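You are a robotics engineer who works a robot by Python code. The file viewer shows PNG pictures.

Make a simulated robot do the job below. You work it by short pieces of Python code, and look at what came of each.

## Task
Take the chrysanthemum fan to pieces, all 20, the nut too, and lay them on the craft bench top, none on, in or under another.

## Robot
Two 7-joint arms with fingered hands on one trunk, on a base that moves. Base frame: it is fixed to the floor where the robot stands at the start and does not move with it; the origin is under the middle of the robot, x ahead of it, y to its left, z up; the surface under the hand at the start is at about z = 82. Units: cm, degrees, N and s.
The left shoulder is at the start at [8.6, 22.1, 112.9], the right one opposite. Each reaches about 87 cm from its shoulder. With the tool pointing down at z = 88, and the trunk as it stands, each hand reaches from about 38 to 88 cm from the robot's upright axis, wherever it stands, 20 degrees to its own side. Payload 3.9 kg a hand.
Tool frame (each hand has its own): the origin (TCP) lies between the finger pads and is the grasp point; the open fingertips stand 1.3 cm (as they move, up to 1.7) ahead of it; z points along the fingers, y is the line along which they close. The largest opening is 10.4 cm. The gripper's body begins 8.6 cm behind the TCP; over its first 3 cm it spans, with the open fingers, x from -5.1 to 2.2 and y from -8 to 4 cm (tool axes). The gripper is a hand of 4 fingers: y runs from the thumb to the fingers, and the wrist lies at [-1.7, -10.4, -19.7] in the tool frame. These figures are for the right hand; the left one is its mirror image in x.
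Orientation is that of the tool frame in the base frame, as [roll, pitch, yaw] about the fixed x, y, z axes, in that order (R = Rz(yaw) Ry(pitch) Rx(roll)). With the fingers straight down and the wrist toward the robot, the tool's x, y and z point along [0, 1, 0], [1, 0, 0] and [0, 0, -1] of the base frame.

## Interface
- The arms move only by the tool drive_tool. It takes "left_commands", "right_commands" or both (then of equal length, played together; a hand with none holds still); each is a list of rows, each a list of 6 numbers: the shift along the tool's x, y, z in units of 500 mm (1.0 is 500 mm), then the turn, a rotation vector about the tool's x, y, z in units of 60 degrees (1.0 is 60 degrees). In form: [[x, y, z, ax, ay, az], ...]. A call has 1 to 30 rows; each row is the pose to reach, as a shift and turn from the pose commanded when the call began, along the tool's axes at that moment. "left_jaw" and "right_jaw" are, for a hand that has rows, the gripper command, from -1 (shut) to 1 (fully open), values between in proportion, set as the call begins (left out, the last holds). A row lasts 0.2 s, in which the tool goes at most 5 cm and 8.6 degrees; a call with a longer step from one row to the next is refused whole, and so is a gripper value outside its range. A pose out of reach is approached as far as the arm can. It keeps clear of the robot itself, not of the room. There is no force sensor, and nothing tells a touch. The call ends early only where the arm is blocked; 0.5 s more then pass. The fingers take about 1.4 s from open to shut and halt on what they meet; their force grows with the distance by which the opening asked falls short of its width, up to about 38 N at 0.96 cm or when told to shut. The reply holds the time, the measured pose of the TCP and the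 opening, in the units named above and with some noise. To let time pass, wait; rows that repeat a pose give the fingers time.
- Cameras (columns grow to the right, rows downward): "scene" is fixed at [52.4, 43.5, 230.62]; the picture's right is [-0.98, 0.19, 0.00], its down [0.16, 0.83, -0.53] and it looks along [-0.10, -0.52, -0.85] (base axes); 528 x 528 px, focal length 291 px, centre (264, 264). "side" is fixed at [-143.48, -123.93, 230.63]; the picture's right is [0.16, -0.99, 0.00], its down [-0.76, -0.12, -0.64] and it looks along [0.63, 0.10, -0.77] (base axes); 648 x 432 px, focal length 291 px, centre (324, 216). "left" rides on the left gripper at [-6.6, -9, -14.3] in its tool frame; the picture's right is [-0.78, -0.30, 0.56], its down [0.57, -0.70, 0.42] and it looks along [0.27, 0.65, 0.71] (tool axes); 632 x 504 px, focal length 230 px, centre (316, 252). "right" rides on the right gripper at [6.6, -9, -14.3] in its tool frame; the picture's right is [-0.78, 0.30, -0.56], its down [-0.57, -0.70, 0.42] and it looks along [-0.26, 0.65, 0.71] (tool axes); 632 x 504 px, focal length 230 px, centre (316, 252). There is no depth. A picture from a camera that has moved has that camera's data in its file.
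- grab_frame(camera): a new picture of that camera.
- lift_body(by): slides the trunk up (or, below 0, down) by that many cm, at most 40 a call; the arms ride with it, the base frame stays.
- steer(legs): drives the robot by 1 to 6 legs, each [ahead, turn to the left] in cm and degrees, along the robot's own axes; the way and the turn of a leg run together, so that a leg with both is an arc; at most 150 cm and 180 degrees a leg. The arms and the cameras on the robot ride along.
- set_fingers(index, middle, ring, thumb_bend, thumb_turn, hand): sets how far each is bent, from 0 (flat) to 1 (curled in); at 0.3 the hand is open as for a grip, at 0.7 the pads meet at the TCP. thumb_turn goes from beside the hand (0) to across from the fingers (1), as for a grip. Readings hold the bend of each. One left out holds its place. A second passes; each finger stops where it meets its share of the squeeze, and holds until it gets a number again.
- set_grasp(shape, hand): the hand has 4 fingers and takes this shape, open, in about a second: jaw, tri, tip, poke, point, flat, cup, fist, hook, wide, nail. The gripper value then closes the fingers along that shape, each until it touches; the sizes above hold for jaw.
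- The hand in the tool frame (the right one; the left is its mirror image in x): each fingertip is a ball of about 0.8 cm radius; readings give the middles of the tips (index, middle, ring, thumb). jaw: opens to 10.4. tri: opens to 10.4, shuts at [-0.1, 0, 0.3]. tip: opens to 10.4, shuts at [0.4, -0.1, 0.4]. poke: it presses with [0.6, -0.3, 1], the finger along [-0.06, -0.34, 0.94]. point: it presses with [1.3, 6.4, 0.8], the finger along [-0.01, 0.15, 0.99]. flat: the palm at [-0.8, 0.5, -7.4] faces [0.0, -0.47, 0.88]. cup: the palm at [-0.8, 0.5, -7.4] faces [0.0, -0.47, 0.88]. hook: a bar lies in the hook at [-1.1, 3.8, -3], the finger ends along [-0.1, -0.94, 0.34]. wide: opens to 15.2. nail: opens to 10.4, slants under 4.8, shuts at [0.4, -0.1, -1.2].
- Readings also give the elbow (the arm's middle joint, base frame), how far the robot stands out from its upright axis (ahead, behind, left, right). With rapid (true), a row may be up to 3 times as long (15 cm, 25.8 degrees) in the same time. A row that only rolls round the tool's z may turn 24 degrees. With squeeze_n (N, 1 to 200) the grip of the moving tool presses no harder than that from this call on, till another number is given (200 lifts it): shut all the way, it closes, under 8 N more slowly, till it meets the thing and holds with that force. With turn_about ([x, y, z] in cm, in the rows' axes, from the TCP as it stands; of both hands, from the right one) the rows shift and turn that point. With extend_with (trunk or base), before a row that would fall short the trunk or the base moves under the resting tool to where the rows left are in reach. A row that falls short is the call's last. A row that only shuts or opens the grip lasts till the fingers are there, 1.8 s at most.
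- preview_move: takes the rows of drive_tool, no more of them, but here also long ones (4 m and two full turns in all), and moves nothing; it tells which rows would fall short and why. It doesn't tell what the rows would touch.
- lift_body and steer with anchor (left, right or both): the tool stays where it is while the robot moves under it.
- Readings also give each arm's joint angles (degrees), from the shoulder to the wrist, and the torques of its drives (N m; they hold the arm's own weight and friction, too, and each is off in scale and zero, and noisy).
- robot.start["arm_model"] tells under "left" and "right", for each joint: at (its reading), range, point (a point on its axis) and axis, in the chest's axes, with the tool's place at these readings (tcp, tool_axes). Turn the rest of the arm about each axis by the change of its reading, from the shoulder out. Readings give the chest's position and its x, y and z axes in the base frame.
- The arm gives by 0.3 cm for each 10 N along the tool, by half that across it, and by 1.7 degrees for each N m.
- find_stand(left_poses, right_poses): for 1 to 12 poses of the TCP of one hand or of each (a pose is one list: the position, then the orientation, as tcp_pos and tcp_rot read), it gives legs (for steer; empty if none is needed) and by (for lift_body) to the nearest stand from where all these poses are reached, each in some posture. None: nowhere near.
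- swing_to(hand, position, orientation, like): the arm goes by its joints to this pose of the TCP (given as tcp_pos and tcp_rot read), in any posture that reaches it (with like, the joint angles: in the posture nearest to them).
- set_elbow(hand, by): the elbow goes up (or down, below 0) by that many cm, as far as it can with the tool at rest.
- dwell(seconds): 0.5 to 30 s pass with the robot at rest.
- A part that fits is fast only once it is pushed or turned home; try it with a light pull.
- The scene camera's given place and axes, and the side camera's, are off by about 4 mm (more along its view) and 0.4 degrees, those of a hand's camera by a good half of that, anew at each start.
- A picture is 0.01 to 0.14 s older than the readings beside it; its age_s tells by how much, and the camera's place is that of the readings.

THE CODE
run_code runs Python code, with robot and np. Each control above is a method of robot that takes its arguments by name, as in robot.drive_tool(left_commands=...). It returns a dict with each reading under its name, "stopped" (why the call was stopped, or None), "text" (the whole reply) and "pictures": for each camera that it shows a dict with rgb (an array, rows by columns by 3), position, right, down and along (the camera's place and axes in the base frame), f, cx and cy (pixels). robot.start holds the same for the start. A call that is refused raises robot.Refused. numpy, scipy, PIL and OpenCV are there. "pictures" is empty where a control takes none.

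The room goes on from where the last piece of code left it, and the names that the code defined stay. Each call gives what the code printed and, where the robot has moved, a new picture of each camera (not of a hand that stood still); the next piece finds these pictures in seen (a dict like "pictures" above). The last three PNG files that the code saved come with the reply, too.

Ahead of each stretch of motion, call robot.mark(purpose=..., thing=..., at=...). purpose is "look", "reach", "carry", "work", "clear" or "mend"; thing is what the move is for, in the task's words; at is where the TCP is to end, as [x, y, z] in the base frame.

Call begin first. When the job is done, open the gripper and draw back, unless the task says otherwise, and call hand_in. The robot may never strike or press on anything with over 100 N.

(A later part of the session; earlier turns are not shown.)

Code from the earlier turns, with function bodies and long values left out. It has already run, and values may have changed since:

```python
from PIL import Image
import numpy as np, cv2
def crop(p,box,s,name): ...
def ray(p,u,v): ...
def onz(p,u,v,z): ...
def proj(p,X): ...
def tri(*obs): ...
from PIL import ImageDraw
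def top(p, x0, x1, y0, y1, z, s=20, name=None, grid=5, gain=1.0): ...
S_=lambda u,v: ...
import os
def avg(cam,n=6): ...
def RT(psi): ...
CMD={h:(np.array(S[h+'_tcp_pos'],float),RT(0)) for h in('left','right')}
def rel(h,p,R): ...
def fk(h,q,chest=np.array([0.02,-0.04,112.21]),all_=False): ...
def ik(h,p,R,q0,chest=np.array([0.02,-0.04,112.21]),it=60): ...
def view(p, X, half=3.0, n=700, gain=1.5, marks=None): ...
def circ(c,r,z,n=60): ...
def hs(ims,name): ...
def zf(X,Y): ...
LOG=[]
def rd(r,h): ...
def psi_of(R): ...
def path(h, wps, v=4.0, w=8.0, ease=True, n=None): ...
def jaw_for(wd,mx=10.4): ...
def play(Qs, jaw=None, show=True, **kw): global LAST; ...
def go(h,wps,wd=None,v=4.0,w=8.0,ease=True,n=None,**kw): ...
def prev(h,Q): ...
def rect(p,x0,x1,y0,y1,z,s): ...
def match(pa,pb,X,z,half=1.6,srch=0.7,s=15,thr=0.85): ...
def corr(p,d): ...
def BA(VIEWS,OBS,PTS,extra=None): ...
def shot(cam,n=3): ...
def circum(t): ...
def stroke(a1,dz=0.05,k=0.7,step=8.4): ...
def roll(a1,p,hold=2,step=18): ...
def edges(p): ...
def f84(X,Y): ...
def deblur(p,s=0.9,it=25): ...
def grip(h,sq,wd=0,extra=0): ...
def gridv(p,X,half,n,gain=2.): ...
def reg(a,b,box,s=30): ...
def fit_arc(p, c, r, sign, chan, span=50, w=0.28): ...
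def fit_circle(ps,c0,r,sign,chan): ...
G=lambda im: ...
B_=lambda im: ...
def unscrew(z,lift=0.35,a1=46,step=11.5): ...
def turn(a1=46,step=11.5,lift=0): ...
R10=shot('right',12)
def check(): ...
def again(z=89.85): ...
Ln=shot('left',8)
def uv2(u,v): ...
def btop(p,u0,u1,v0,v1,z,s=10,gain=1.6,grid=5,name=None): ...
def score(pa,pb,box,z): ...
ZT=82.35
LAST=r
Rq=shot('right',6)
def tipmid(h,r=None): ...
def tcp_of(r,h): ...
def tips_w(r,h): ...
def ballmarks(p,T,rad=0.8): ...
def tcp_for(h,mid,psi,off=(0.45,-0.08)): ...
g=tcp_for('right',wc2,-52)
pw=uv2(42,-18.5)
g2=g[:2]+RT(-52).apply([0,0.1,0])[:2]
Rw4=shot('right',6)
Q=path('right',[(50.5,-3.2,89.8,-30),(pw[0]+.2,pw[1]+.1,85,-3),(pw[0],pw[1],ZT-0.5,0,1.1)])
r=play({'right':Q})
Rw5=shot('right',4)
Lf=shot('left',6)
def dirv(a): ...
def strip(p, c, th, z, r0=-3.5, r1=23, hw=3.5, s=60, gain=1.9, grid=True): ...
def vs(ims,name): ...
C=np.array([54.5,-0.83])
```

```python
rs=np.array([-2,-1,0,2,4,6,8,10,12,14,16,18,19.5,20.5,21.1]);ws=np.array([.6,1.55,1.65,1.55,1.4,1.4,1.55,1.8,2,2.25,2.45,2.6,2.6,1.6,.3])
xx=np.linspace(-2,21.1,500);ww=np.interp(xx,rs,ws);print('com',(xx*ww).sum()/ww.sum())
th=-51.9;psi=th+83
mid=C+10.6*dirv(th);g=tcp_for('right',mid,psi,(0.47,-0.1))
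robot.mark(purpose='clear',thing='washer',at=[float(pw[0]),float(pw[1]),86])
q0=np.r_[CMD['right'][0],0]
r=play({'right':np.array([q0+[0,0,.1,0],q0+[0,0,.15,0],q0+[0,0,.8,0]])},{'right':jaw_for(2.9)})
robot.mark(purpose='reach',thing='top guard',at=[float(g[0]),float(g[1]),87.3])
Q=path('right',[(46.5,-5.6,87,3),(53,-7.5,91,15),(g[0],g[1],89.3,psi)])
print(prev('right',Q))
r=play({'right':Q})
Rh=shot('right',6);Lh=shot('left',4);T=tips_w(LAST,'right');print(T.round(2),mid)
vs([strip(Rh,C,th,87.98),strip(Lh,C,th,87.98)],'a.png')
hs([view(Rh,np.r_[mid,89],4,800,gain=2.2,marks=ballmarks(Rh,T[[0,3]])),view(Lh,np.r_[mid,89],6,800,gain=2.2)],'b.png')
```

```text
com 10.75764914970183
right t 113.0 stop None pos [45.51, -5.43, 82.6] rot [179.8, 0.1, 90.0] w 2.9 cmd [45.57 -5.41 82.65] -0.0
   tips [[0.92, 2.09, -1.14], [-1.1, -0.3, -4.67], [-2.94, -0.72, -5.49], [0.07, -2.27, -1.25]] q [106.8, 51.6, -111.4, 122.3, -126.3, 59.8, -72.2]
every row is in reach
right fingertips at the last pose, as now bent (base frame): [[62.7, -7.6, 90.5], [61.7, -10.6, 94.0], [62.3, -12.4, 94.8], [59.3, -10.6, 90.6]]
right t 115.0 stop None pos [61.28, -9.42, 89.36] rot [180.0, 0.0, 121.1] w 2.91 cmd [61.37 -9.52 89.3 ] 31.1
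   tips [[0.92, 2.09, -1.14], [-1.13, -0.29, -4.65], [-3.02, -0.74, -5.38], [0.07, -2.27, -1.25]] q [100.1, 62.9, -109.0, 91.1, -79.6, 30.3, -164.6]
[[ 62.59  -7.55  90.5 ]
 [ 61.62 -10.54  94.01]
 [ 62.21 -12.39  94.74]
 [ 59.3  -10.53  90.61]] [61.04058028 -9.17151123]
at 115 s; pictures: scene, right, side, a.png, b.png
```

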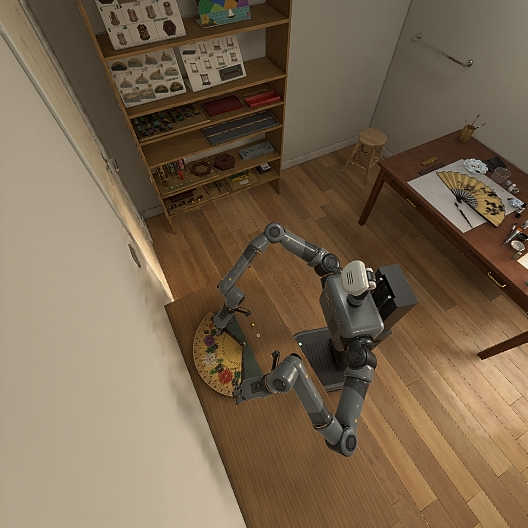

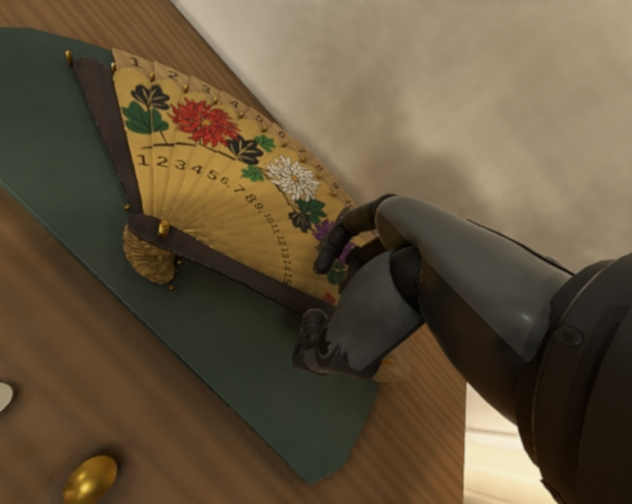

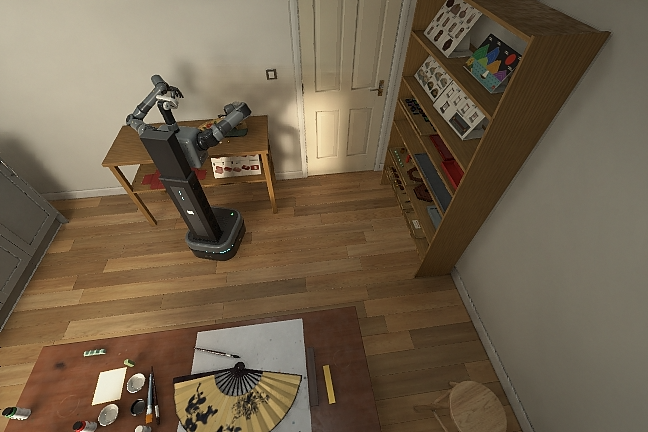

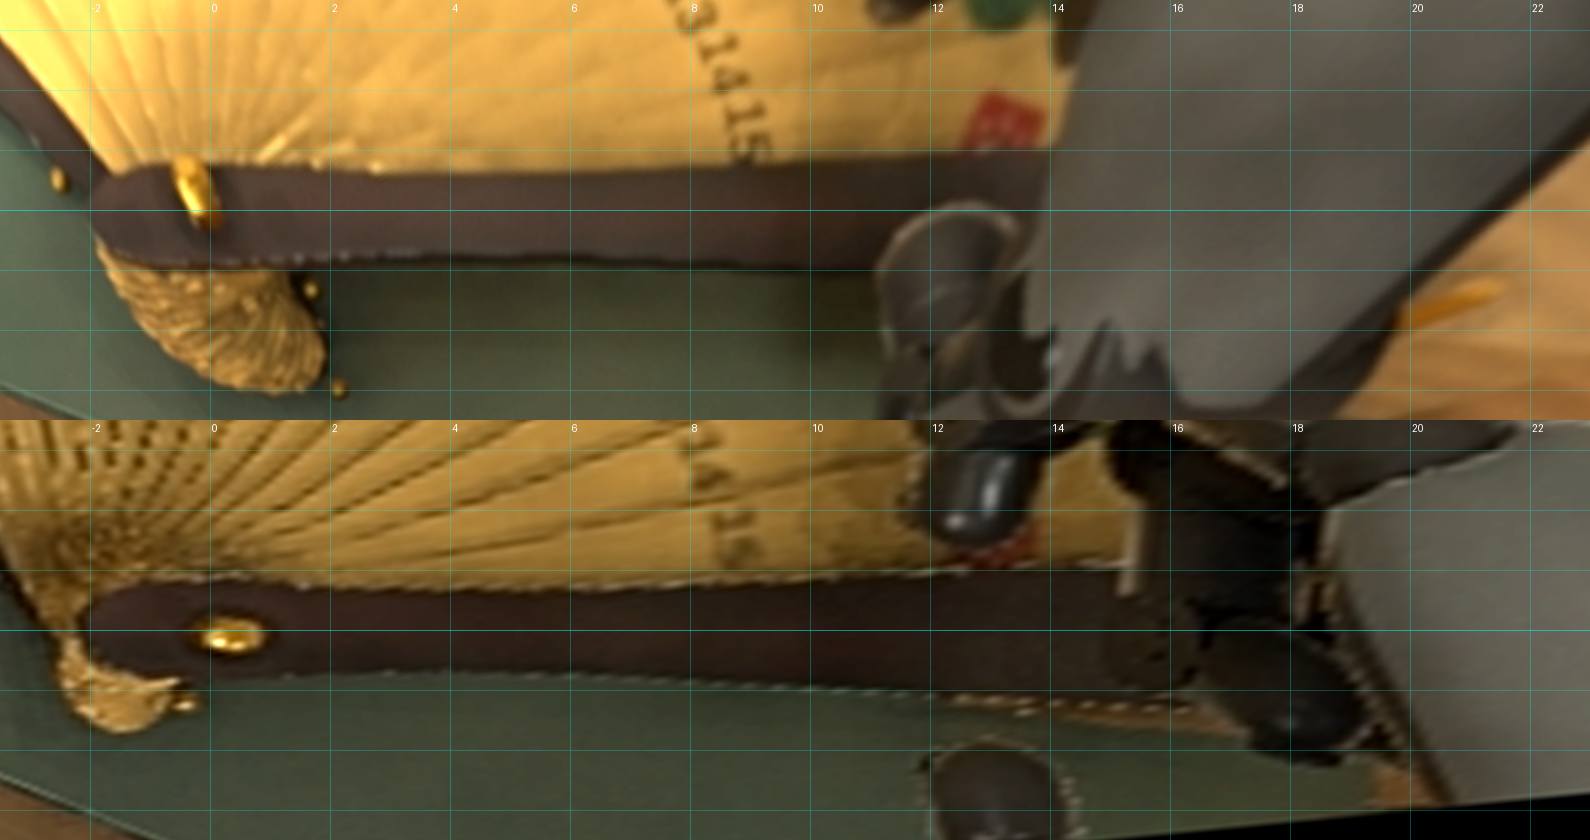

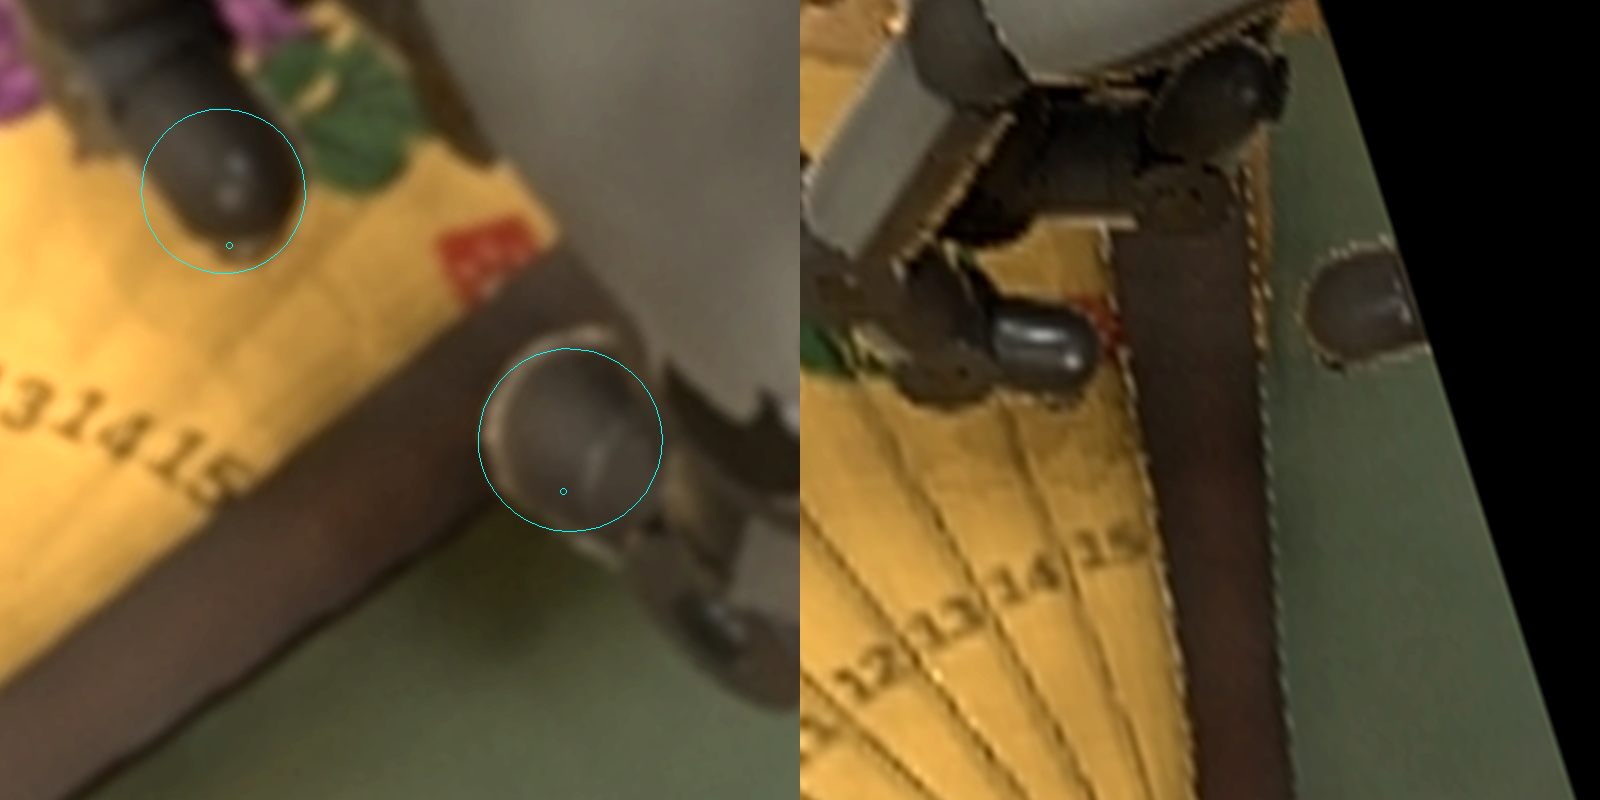

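```python
mid=C+10.7*dirv(th)-0.05*dirv(th+90);g=tcp_for('right',mid,psi,(0.47,-0.22))
r=play({'right':np.array([[g[0],g[1],z,psi] for z in(88.4,87.7,87.3)])})
print(r['right_joint torques'],LOG[-2]['right_joint torques'])
r=grip('right',5)
print(r['right_joint torques'])
Rh=shot('right',6);Lh=shot('left',4);T=tips_w(LAST,'right');print(T.round(2),mid)
vs([strip(Rh,C,th,87.98),strip(Lh,C,th,87.98)],'a.png')
hs([view(Rh,np.r_[mid,88],4,800,gain=2.2),view(Lh,np.r_[mid,88],5,800,gain=2.5)],'b.png')
```

```text
right t 115.9 stop None pos [61.45, -9.49, 87.19] rot [-180.0, 0.0, 120.9] w 2.91 cmd [61.49 -9.57 87.3 ] 31.1
   tips [[0.92, 2.09, -1.14], [-1.13, -0.29, -4.65], [-3.02, -0.74, -5.38], [0.07, -2.27, -1.25]] q [98.2, 61.6, -109.5, 90.0, -81.1, 28.4, -163.9]
[15.8, 5.32, 8.1, -2.75, 1.02, -0.55, 0.18] [15.41, 5.65, 7.81, -2.97, 1.02, -0.57, 0.12]
right t 117.4 stop None pos [61.45, -9.48, 87.22] rot [-180.0, 0.0, 120.9] w 0.67 cmd [61.49 -9.57 87.3 ] 31.1
   tips [[0.78, 0.64, -1.32], [-1.06, -0.35, -5.07], [-3.03, -0.7, -5.9], [0.04, -1.26, -1.44]] q [98.2, 61.6, -109.5, 90.1, -81.1, 28.4, -163.8]
[14.99, 5.43, 8.37, -2.9, 1.16, -0.51, 0.04]
[[ 61.6   -8.48  88.54]
 [ 61.69 -10.57  92.29]
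 [ 62.41 -12.44  93.12]
 [ 60.35 -10.09  88.66]] [61.06293711 -9.28105653]
at 118 s; pictures: scene, right, side, a.png, b.png
```

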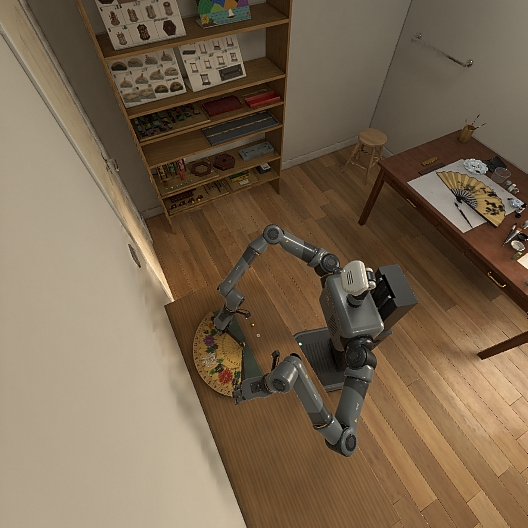

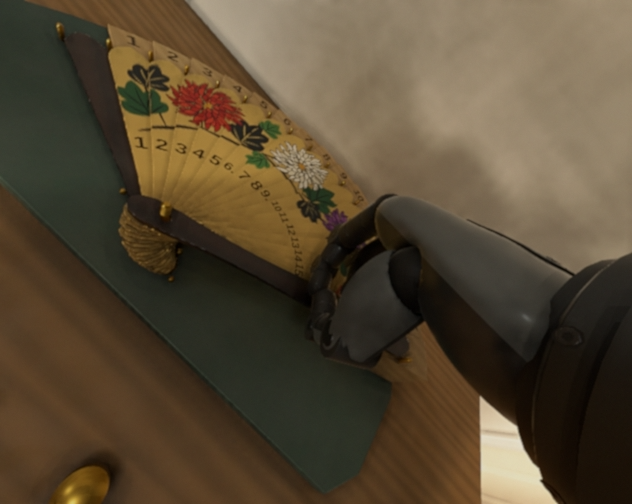

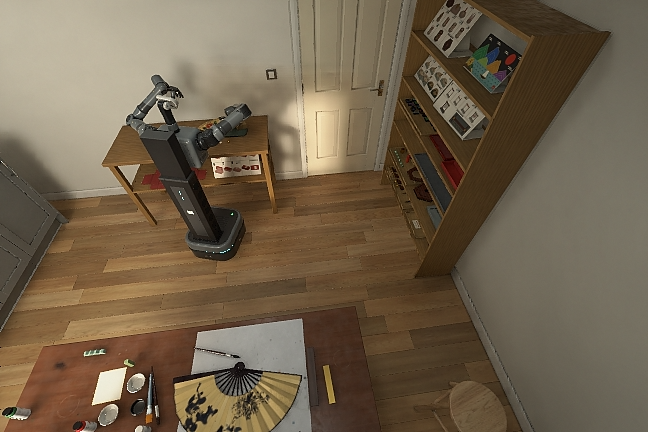

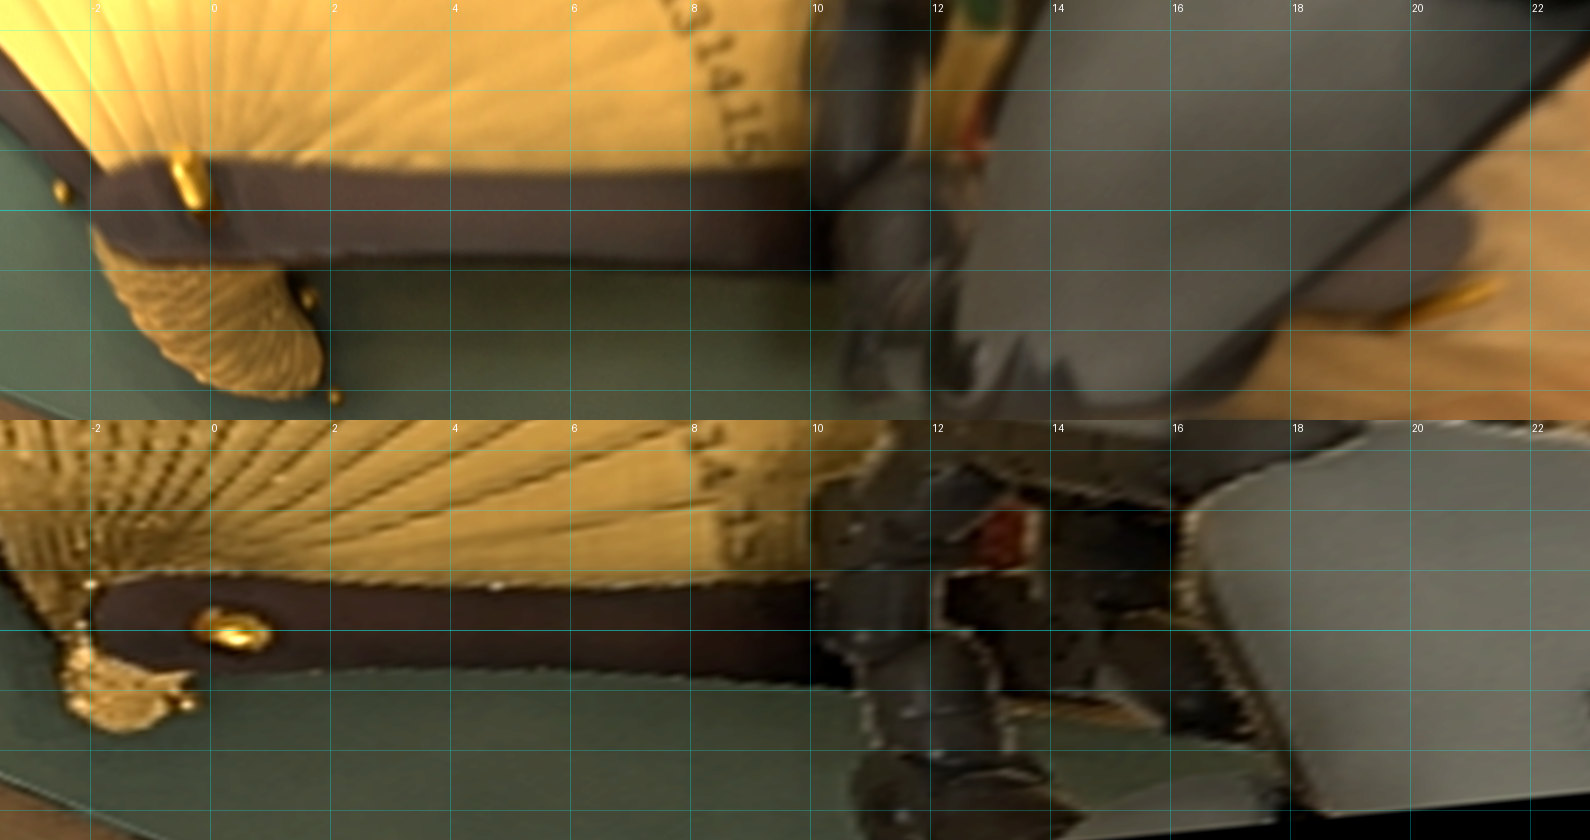

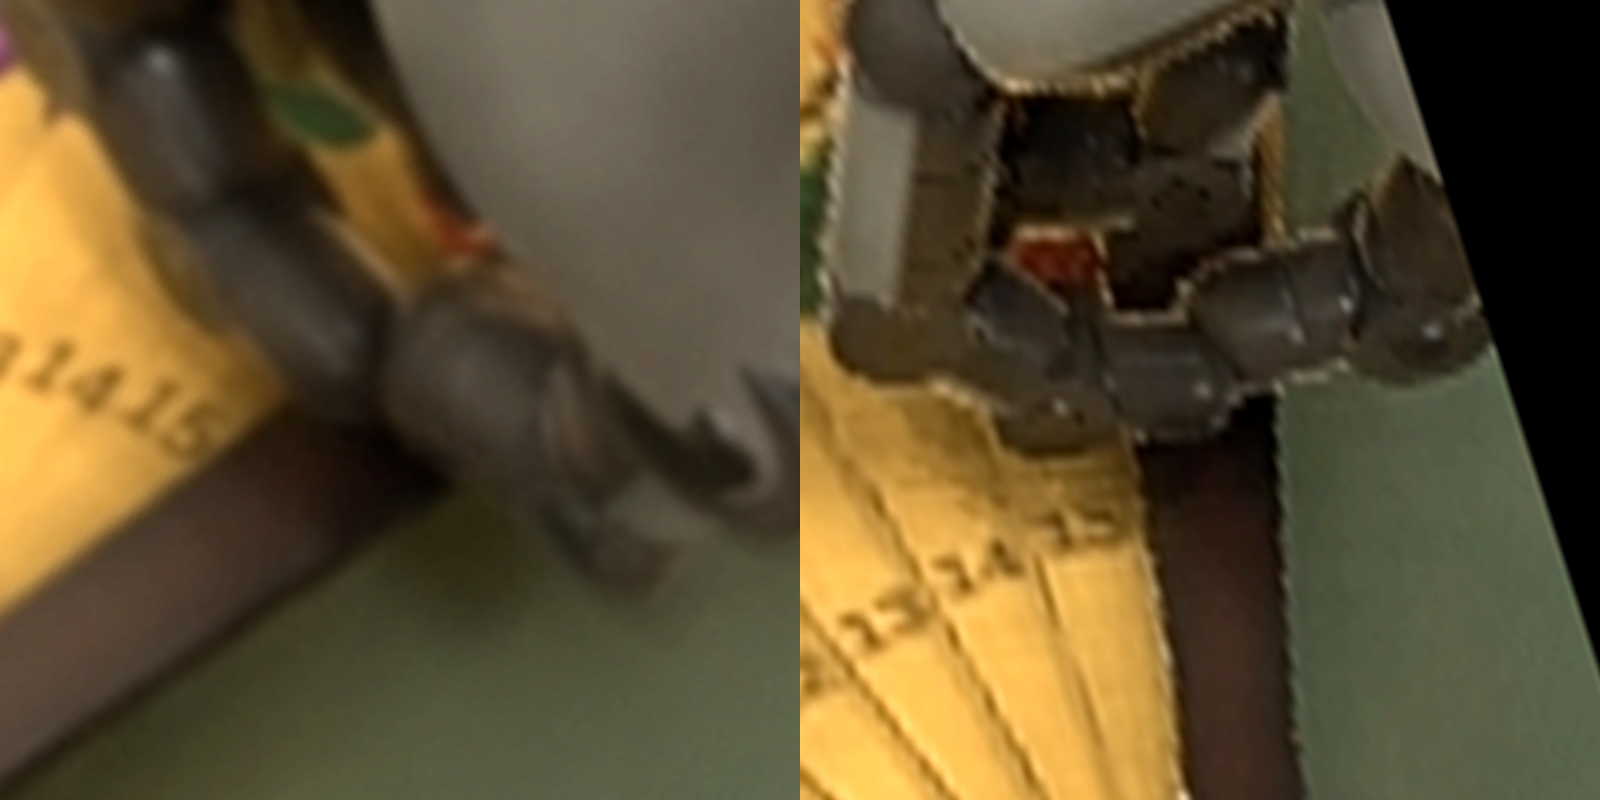

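```python
robot.mark(purpose='mend',thing='top guard',at=[float(g[0]),float(g[1]),86.9])
mid=C+10.7*dirv(th)-0.1*dirv(th+90);g=tcp_for('right',mid,psi,(0.47,-0.2))
r=play({'right':np.array([[g[0],g[1],z,psi] for z in(87.5,87.5,87.5,87.2,86.9)])},{'right':jaw_for(2.9)})
print(r['right_joint torques'])
Rh=shot('right',6);Lh=shot('left',6);T=tips_w(LAST,'right');print(T.round(2),mid)
hs([view(Rh,np.r_[mid,88],4,800,gain=2.2,marks=ballmarks(Rh,T[[0,3]])),view(Lh,np.r_[mid,88],5,800,gain=2.5,marks=ballmarks(Lh,T[[0,3]]))],'b.png')
```

```text
right t 119.8 stop None pos [61.32, -9.55, 86.94] rot [179.9, -0.1, 120.9] w 2.88 cmd [61.44 -9.61 86.9 ] 31.1
   tips [[0.9, 2.04, -1.19], [-1.17, -0.29, -4.57], [-3.0, -0.72, -5.45], [0.0, -2.26, -1.27]] q [97.9, 61.6, -109.6, 90.1, -81.5, 28.1, -163.5]
[14.59, 5.78, 7.66, -2.47, 1.03, -0.28, 0.09]
[[ 62.61  -7.73  88.14]
 [ 61.67 -10.71  91.51]
 [ 62.24 -12.51  92.38]
 [ 59.38 -10.71  88.21]] [61.02359036 -9.31190832]
at 120 s; pictures: scene, right, side, b.png
```

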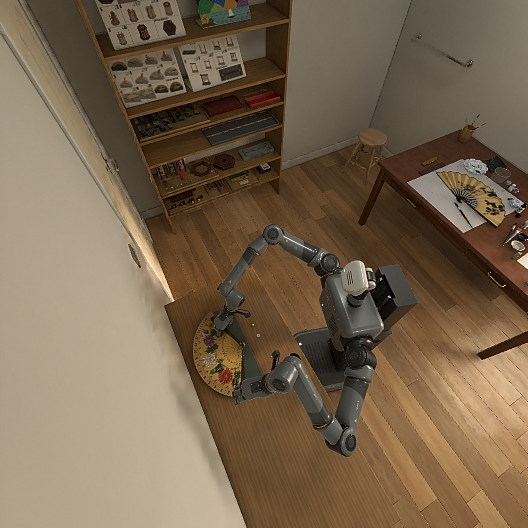

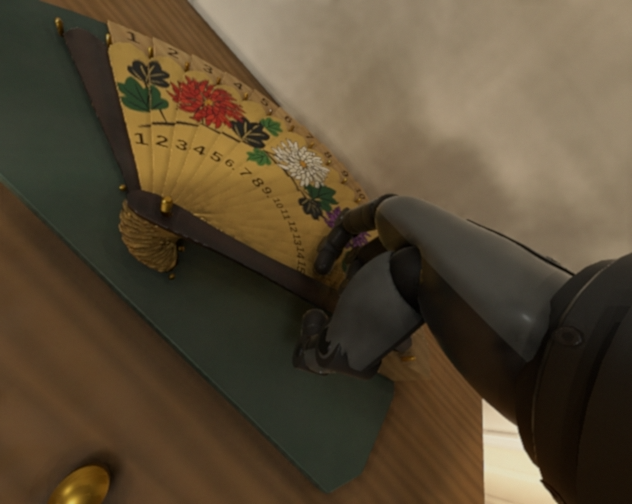

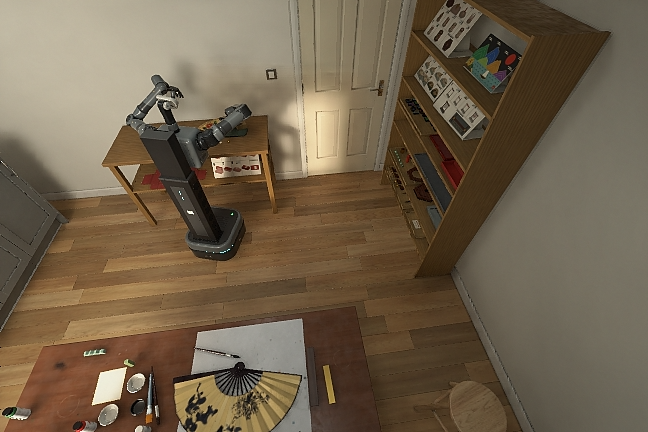

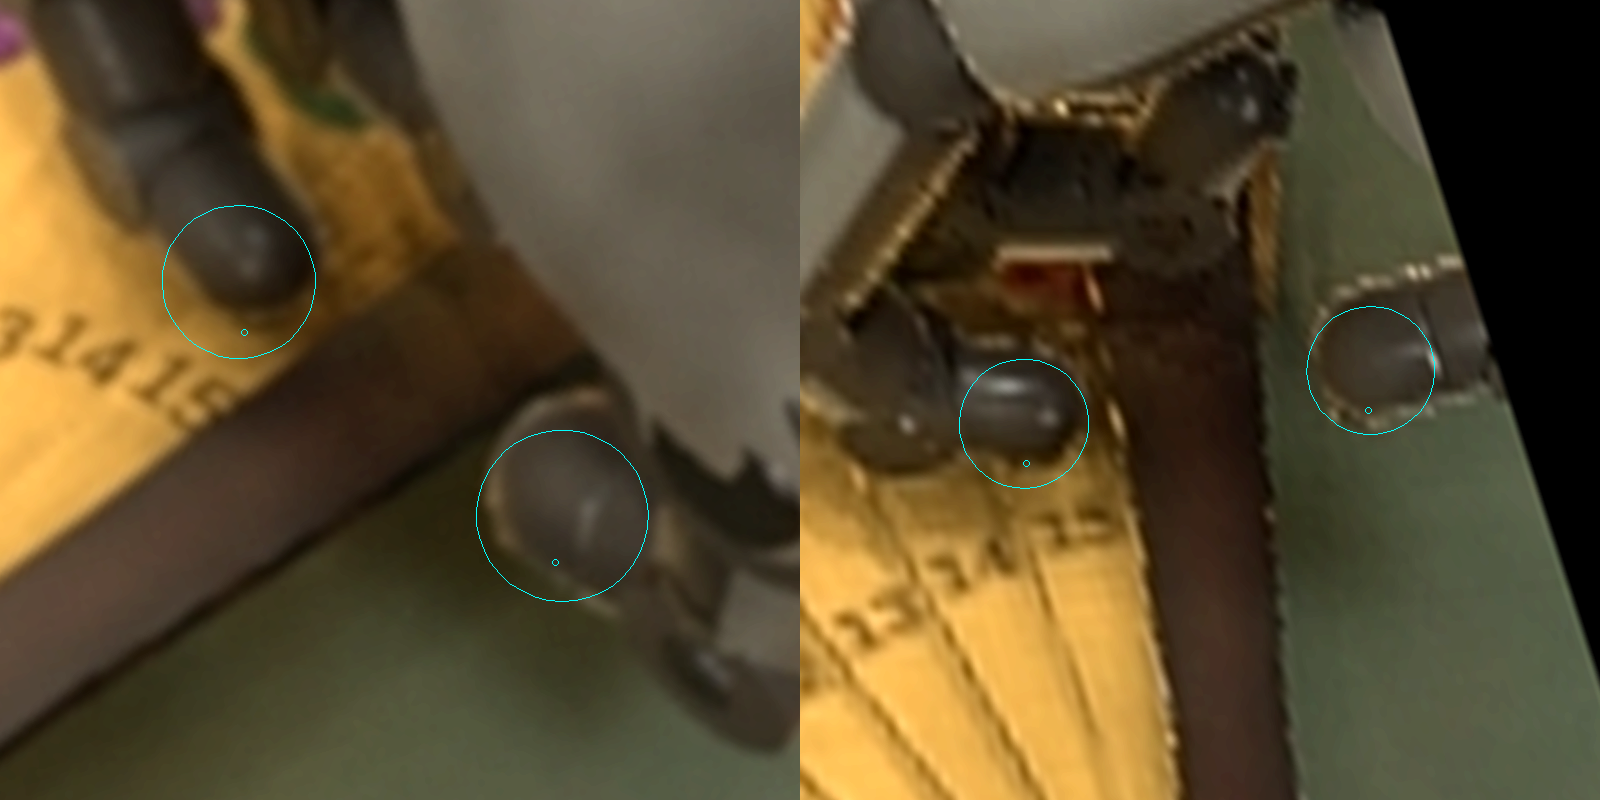

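```python
def fz(h,r,r0):
    pos,Rt,pts,axs=fk(h,r[h+'_joint angles'],np.array(r['chest position']),True)
    J=np.cross(axs,(pos-pts)/100)[:,2]
    t0=np.mean([x[h+'_joint torques'] for x in r0],0)
    d=np.array(r[h+'_joint torques'])-t0;sd=np.array([.5,.5,.35,.35,.08,.08,.05])
    w=J/sd**2
    return -(w@d)/(w@J),1/np.sqrt(w@J),J.round(2)
print(fz('right',LAST,LOG[-4:-1]))
r=grip('right',5)
print(fz('right',LAST,LOG[-5:-2]))
Rh=shot('right',6);Lh=shot('left',6);T=tips_w(LAST,'right');print(T.round(2),mid)
hs([view(Rh,np.r_[mid,88],4,800,gain=2.2),view(Lh,np.r_[mid,88],5,800,gain=2.5)],'b.png')
vs([strip(Rh,C,th,87.98),strip(Lh,C,th,87.98)],'a.png')
```

```text
(np.float64(1.6181777167306248), np.float64(0.4475101456796178), array([ 0.52,  0.17,  0.42, -0.12,  0.06, -0.1 ,  0.01]))
right t 121.2 stop None pos [61.37, -9.6, 87.03] rot [179.9, -0.1, 120.9] w 1.34 cmd [61.44 -9.61 86.9 ] 31.1
   tips [[0.79, 1.09, -1.19], [-1.07, -0.3, -5.12], [-3.02, -0.7, -5.97], [0.08, -1.65, -1.35]] q [98.0, 61.7, -109.5, 90.2, -81.4, 28.1, -163.5]
(np.float64(3.8176651998703948), np.float64(0.4460253335131006), array([ 0.52,  0.17,  0.42, -0.12,  0.06, -0.11,  0.01]))
[[ 61.9   -8.37  88.22]
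 [ 61.66 -10.68  92.15]
 [ 62.32 -12.57  92.99]
 [ 59.91 -10.38  88.38]] [61.02359036 -9.31190832]
at 123 s; pictures: scene, right, side, b.png, a.png
```

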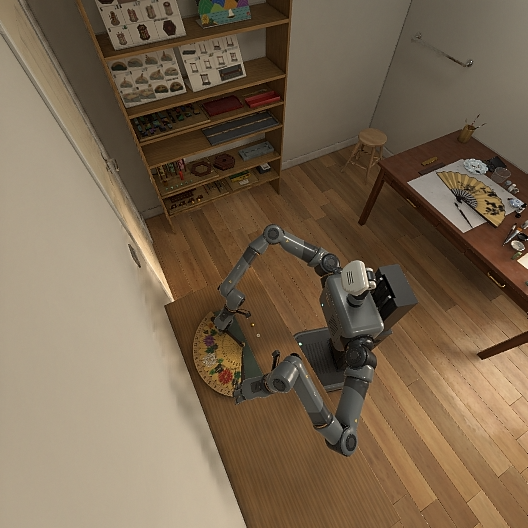

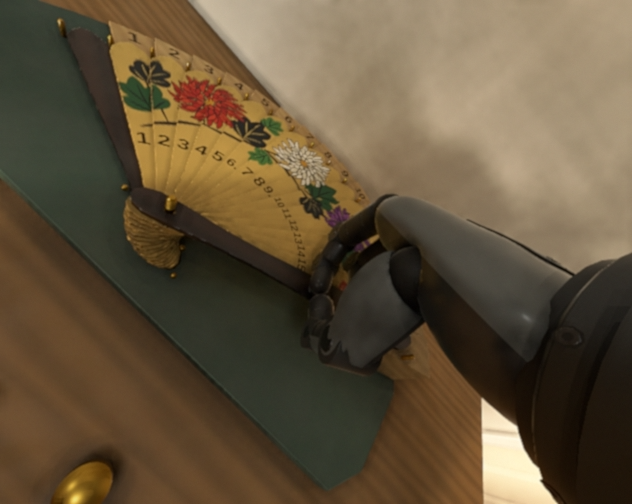

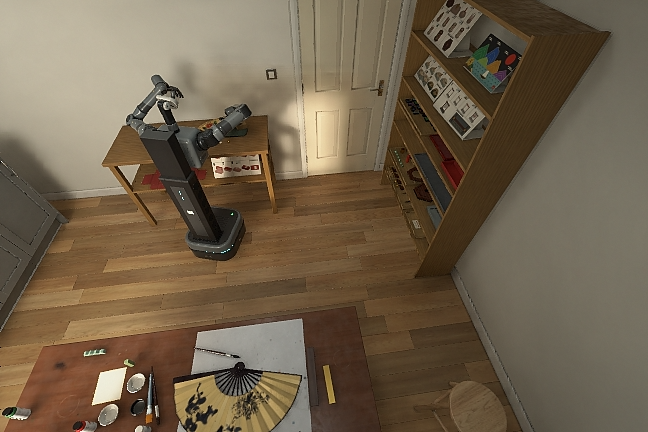

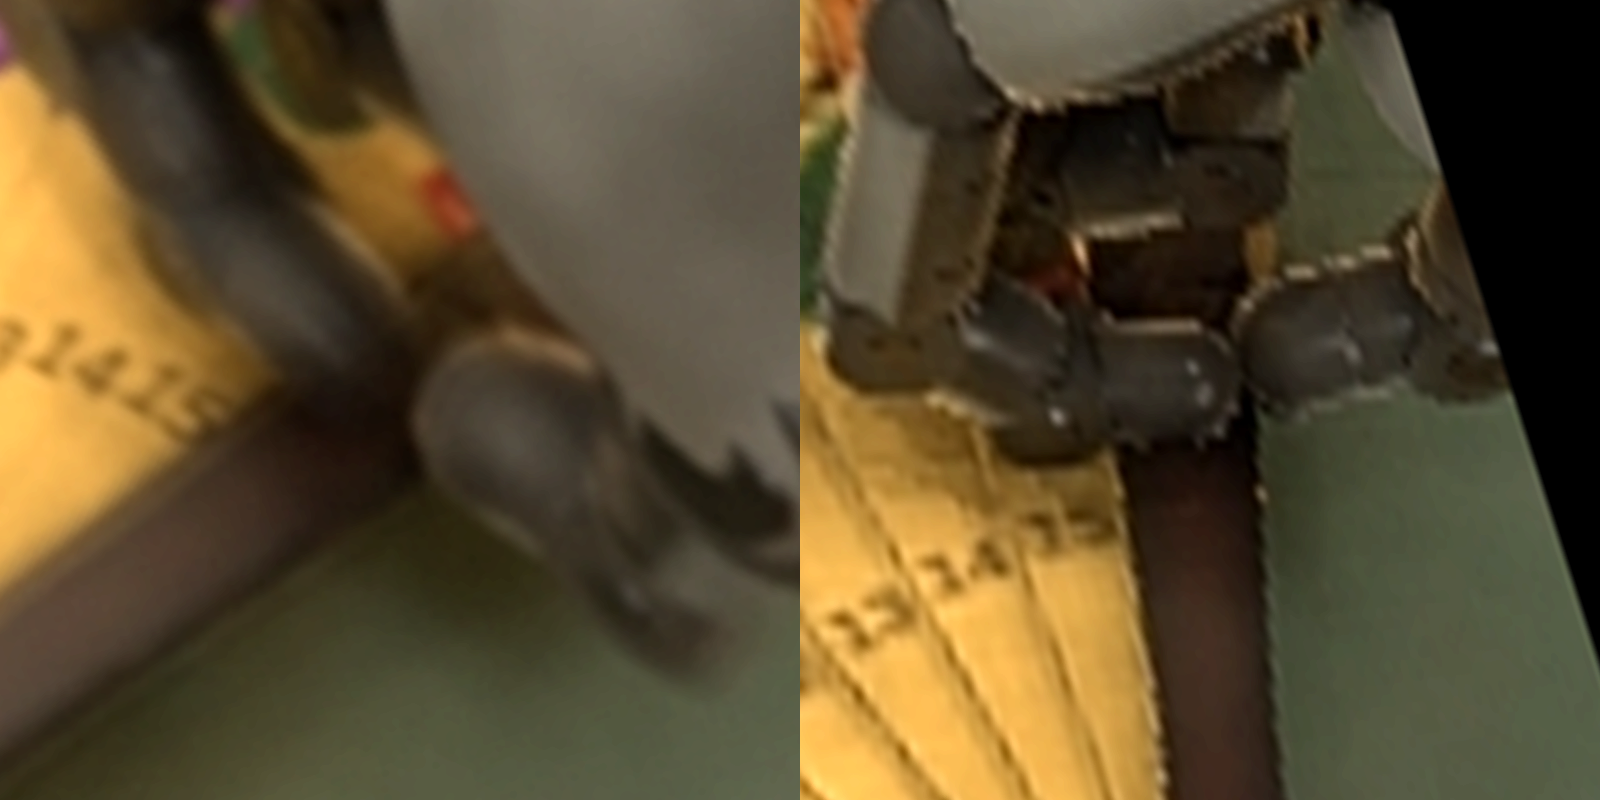

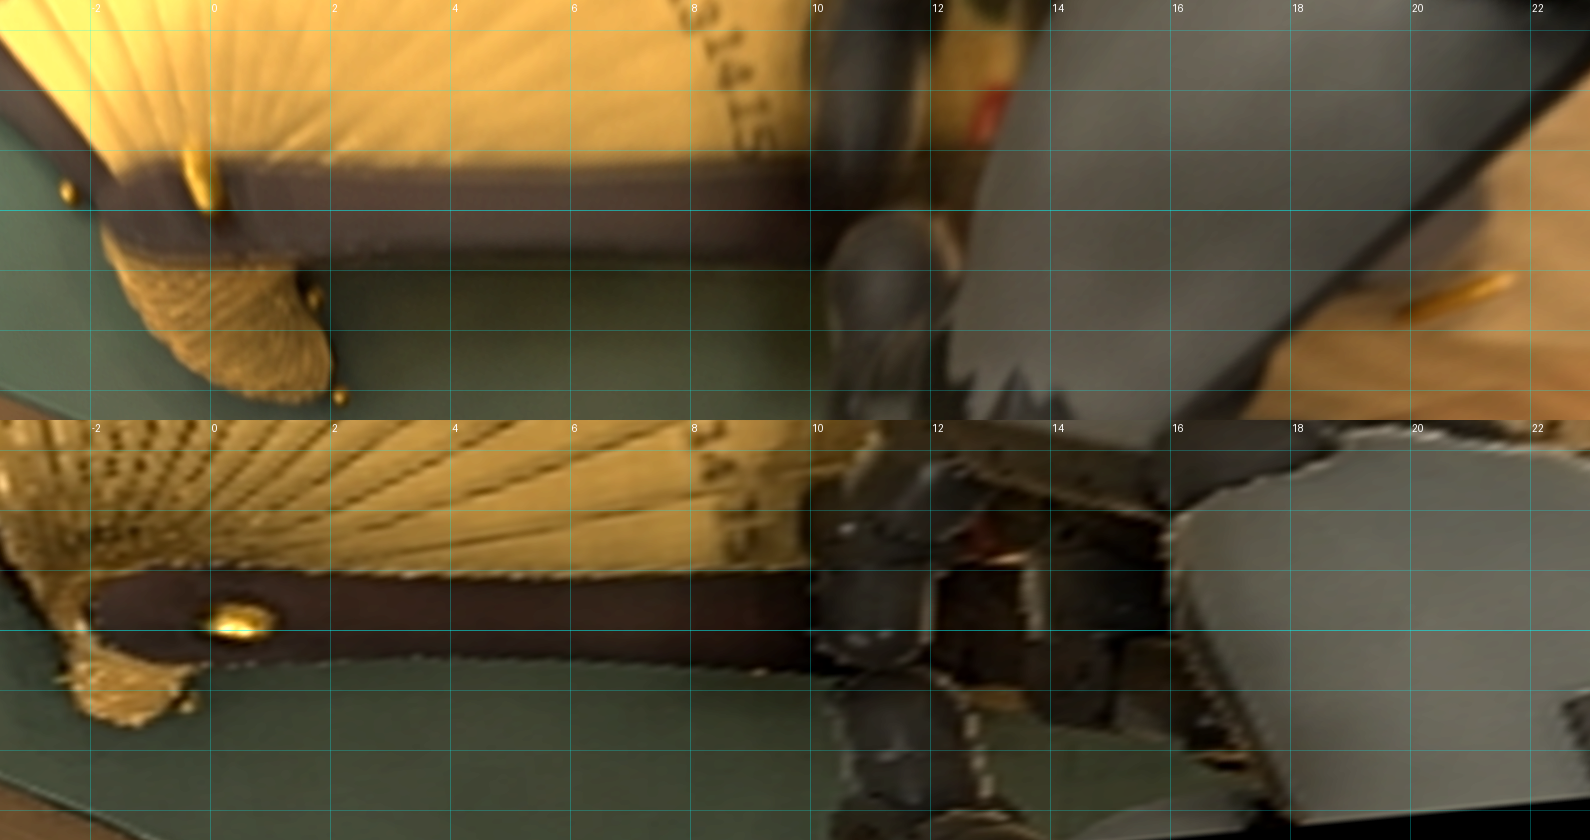

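```python
mid=C+10.7*dirv(th)+0.05*dirv(th+90);g=tcp_for('right',mid,psi,(0.47,-0.2))
FREE=[x for x in LOG if 115<=x['clock']<=117.5]
r=play({'right':np.array([[g[0],g[1],z,psi] for z in(87.3,87.3,87.3,86.9,86.55)])},{'right':jaw_for(2.8)})
print(fz('right',LAST,FREE))
Rh0=shot('right',3);Lh0=shot('left',3)
r=grip('right',5)
print(fz('right',LAST,FREE))
shot('right',3)
Rh=shot('right',4);Lh=shot('left',4);T=tips_w(LAST,'right');print(T.round(2),mid)
hs([view(Rh0,np.r_[mid,88],4,800,gain=2.2),view(Lh0,np.r_[mid,88],5,800,gain=2.5)],'a.png')
hs([view(Rh,np.r_[mid,88],4,800,gain=2.2),view(Lh,np.r_[mid,88],5,800,gain=2.5)],'b.png')
```

```text
right t 124.1 stop None pos [61.7, -9.34, 86.81] rot [179.6, -0.2, 120.9] w 2.84 cmd [61.56 -9.52 86.55] 31.1
   tips [[0.88, 2.1, -1.16], [-1.15, -0.24, -4.51], [-2.97, -0.75, -5.42], [-0.04, -2.33, -1.33]] q [97.5, 61.1, -109.3, 89.6, -81.6, 27.9, -163.5]
(np.float64(5.094217043763478), np.float64(0.445720096819909), array([ 0.52,  0.17,  0.42, -0.12,  0.06, -0.11,  0.01]))
right t 126.9 stop None pos [61.66, -9.38, 86.84] rot [179.7, -0.1, 121.0] w 1.0 cmd [61.56 -9.52 86.55] 31.1
   tips [[0.75, 1.01, -1.2], [-1.15, -0.24, -4.51], [-2.97, -0.75, -5.42], [-0.04, -1.5, -1.24]] q [97.5, 61.2, -109.3, 89.6, -81.5, 28.0, -163.6]
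(np.float64(6.048001011766538), np.float64(0.4460036687794809), array([ 0.52,  0.17,  0.42, -0.12,  0.06, -0.11,  0.01]))
[[ 62.14  -8.22  88.05]
 [ 62.03 -10.51  91.35]
 [ 62.53 -12.33  92.25]
 [ 60.39 -10.19  88.07]] [61.14163062 -9.21935294]
at 129 s; pictures: scene, right, side, a.png, b.png
```

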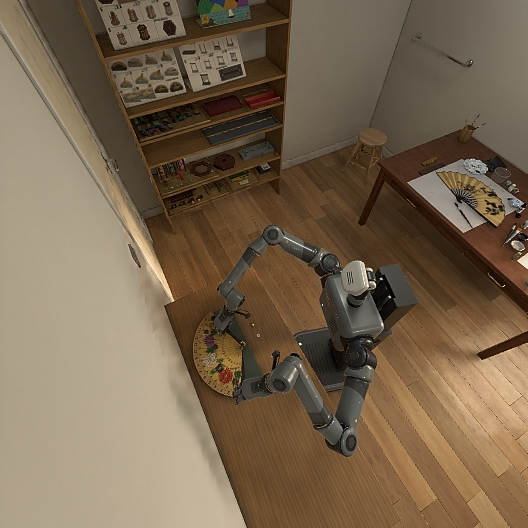

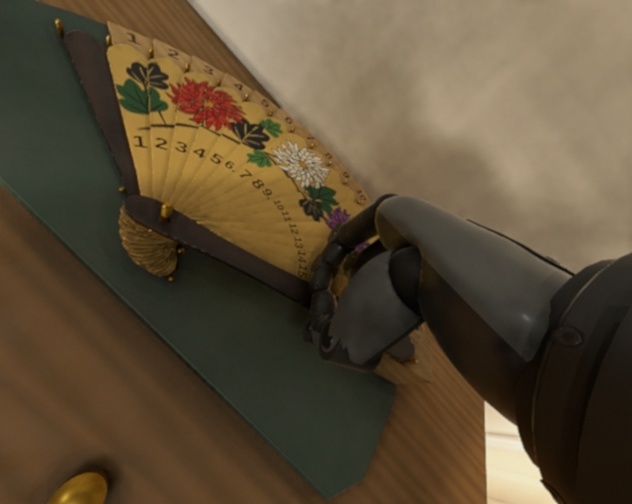

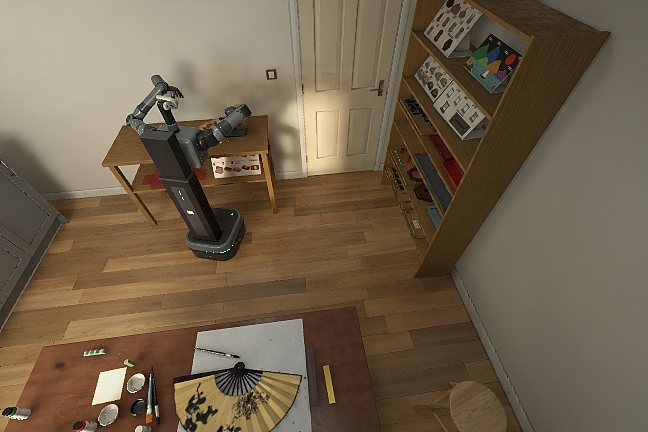

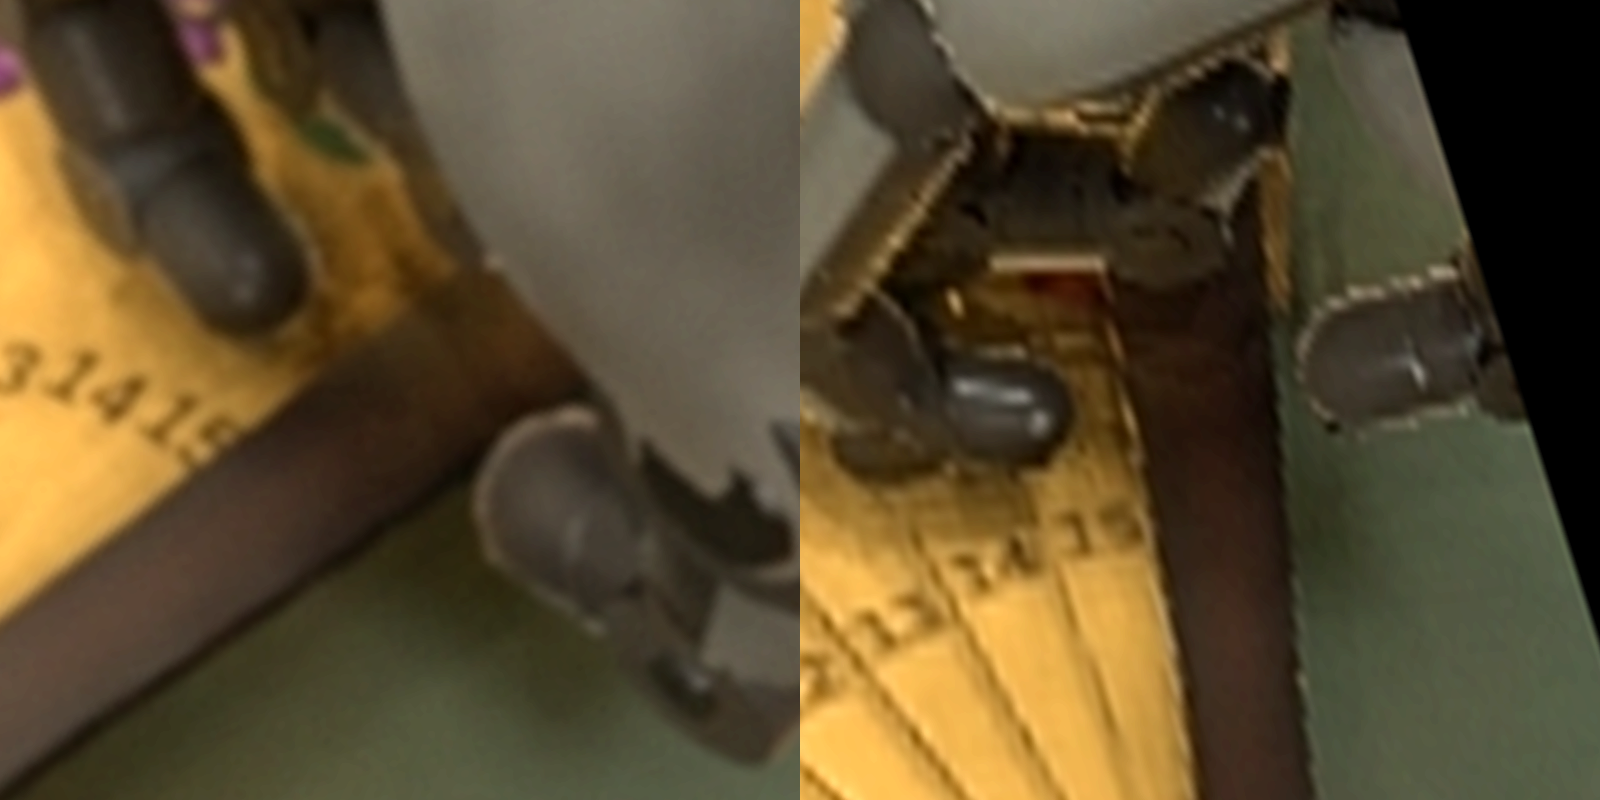

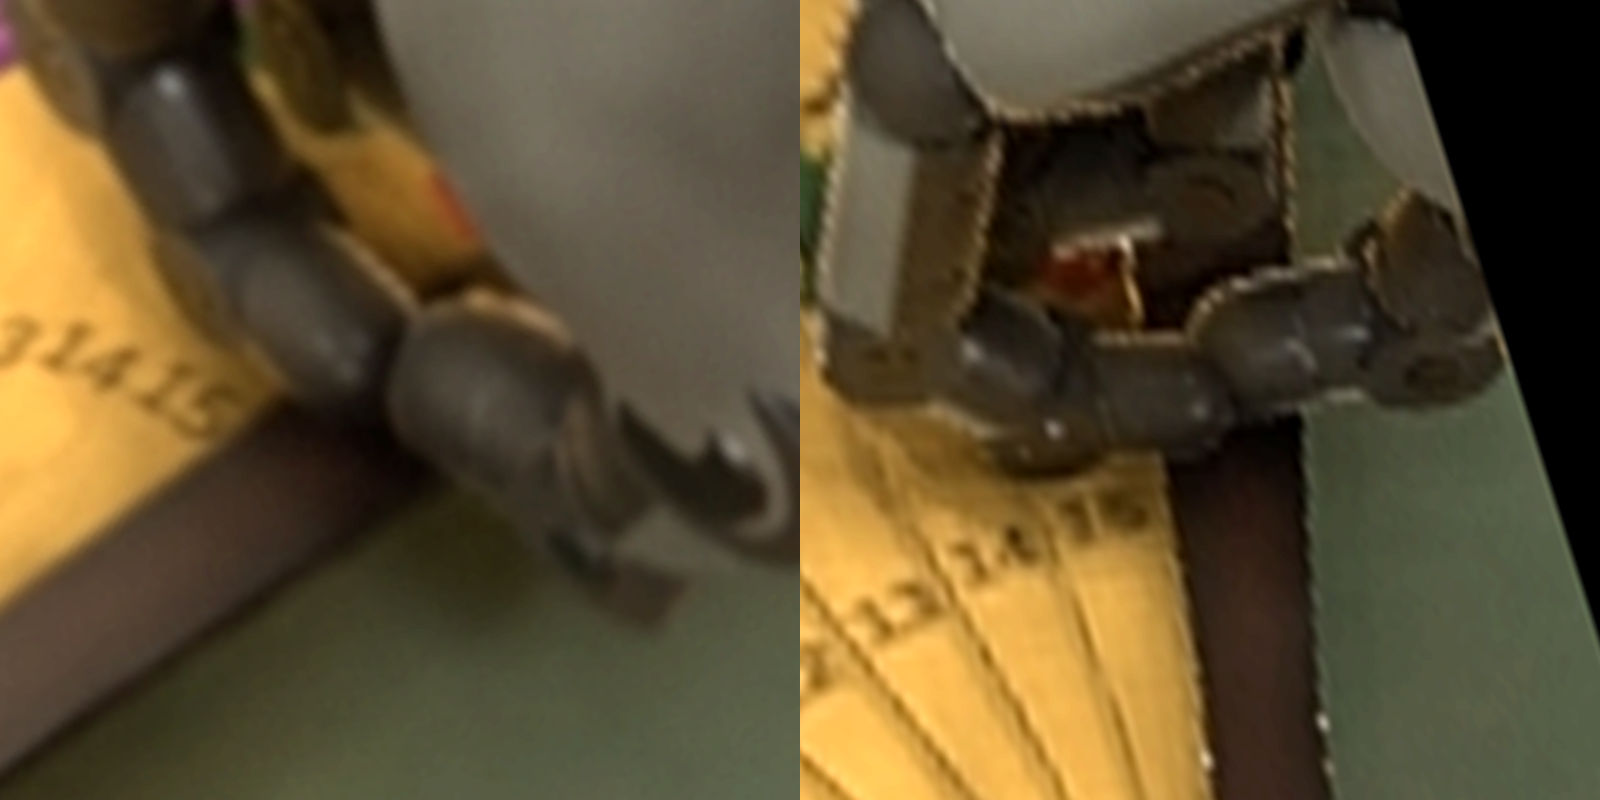

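```python
def g8(p,g=2.5): return np.clip(255*(np.array(p['rgb'],float)/255*g)**0.8,0,255).astype(np.uint8)
Ls=shot('left',12)
a=crop(g8(Ls),(315,345,385,410),10,'t.png');b=crop(g8(Ls),(265,205,335,270),10,'t.png')
hs([a,b],'a.png')
T0=tips_w(LOG[-2],'right')
hs([view(Lh0,T0[0],2.5,600,gain=3.5),view(Lh0,T0[3],2.5,600,gain=3.5),view(Ln,[54.6,-0.9,93],4,600,gain=3.5)],'b.png')
a=crop(g8(deblur(Rq,0.8,12),2),(255,355,325,420),10,'t.png');b=crop(g8(deblur(Rq,0.8,12),2),(300,200,370,265),10,'t.png')
hs([a,b],'c.png');os.remove('t.png')
```

```text
at 129 s; pictures: a.png, b.png, c.png
```

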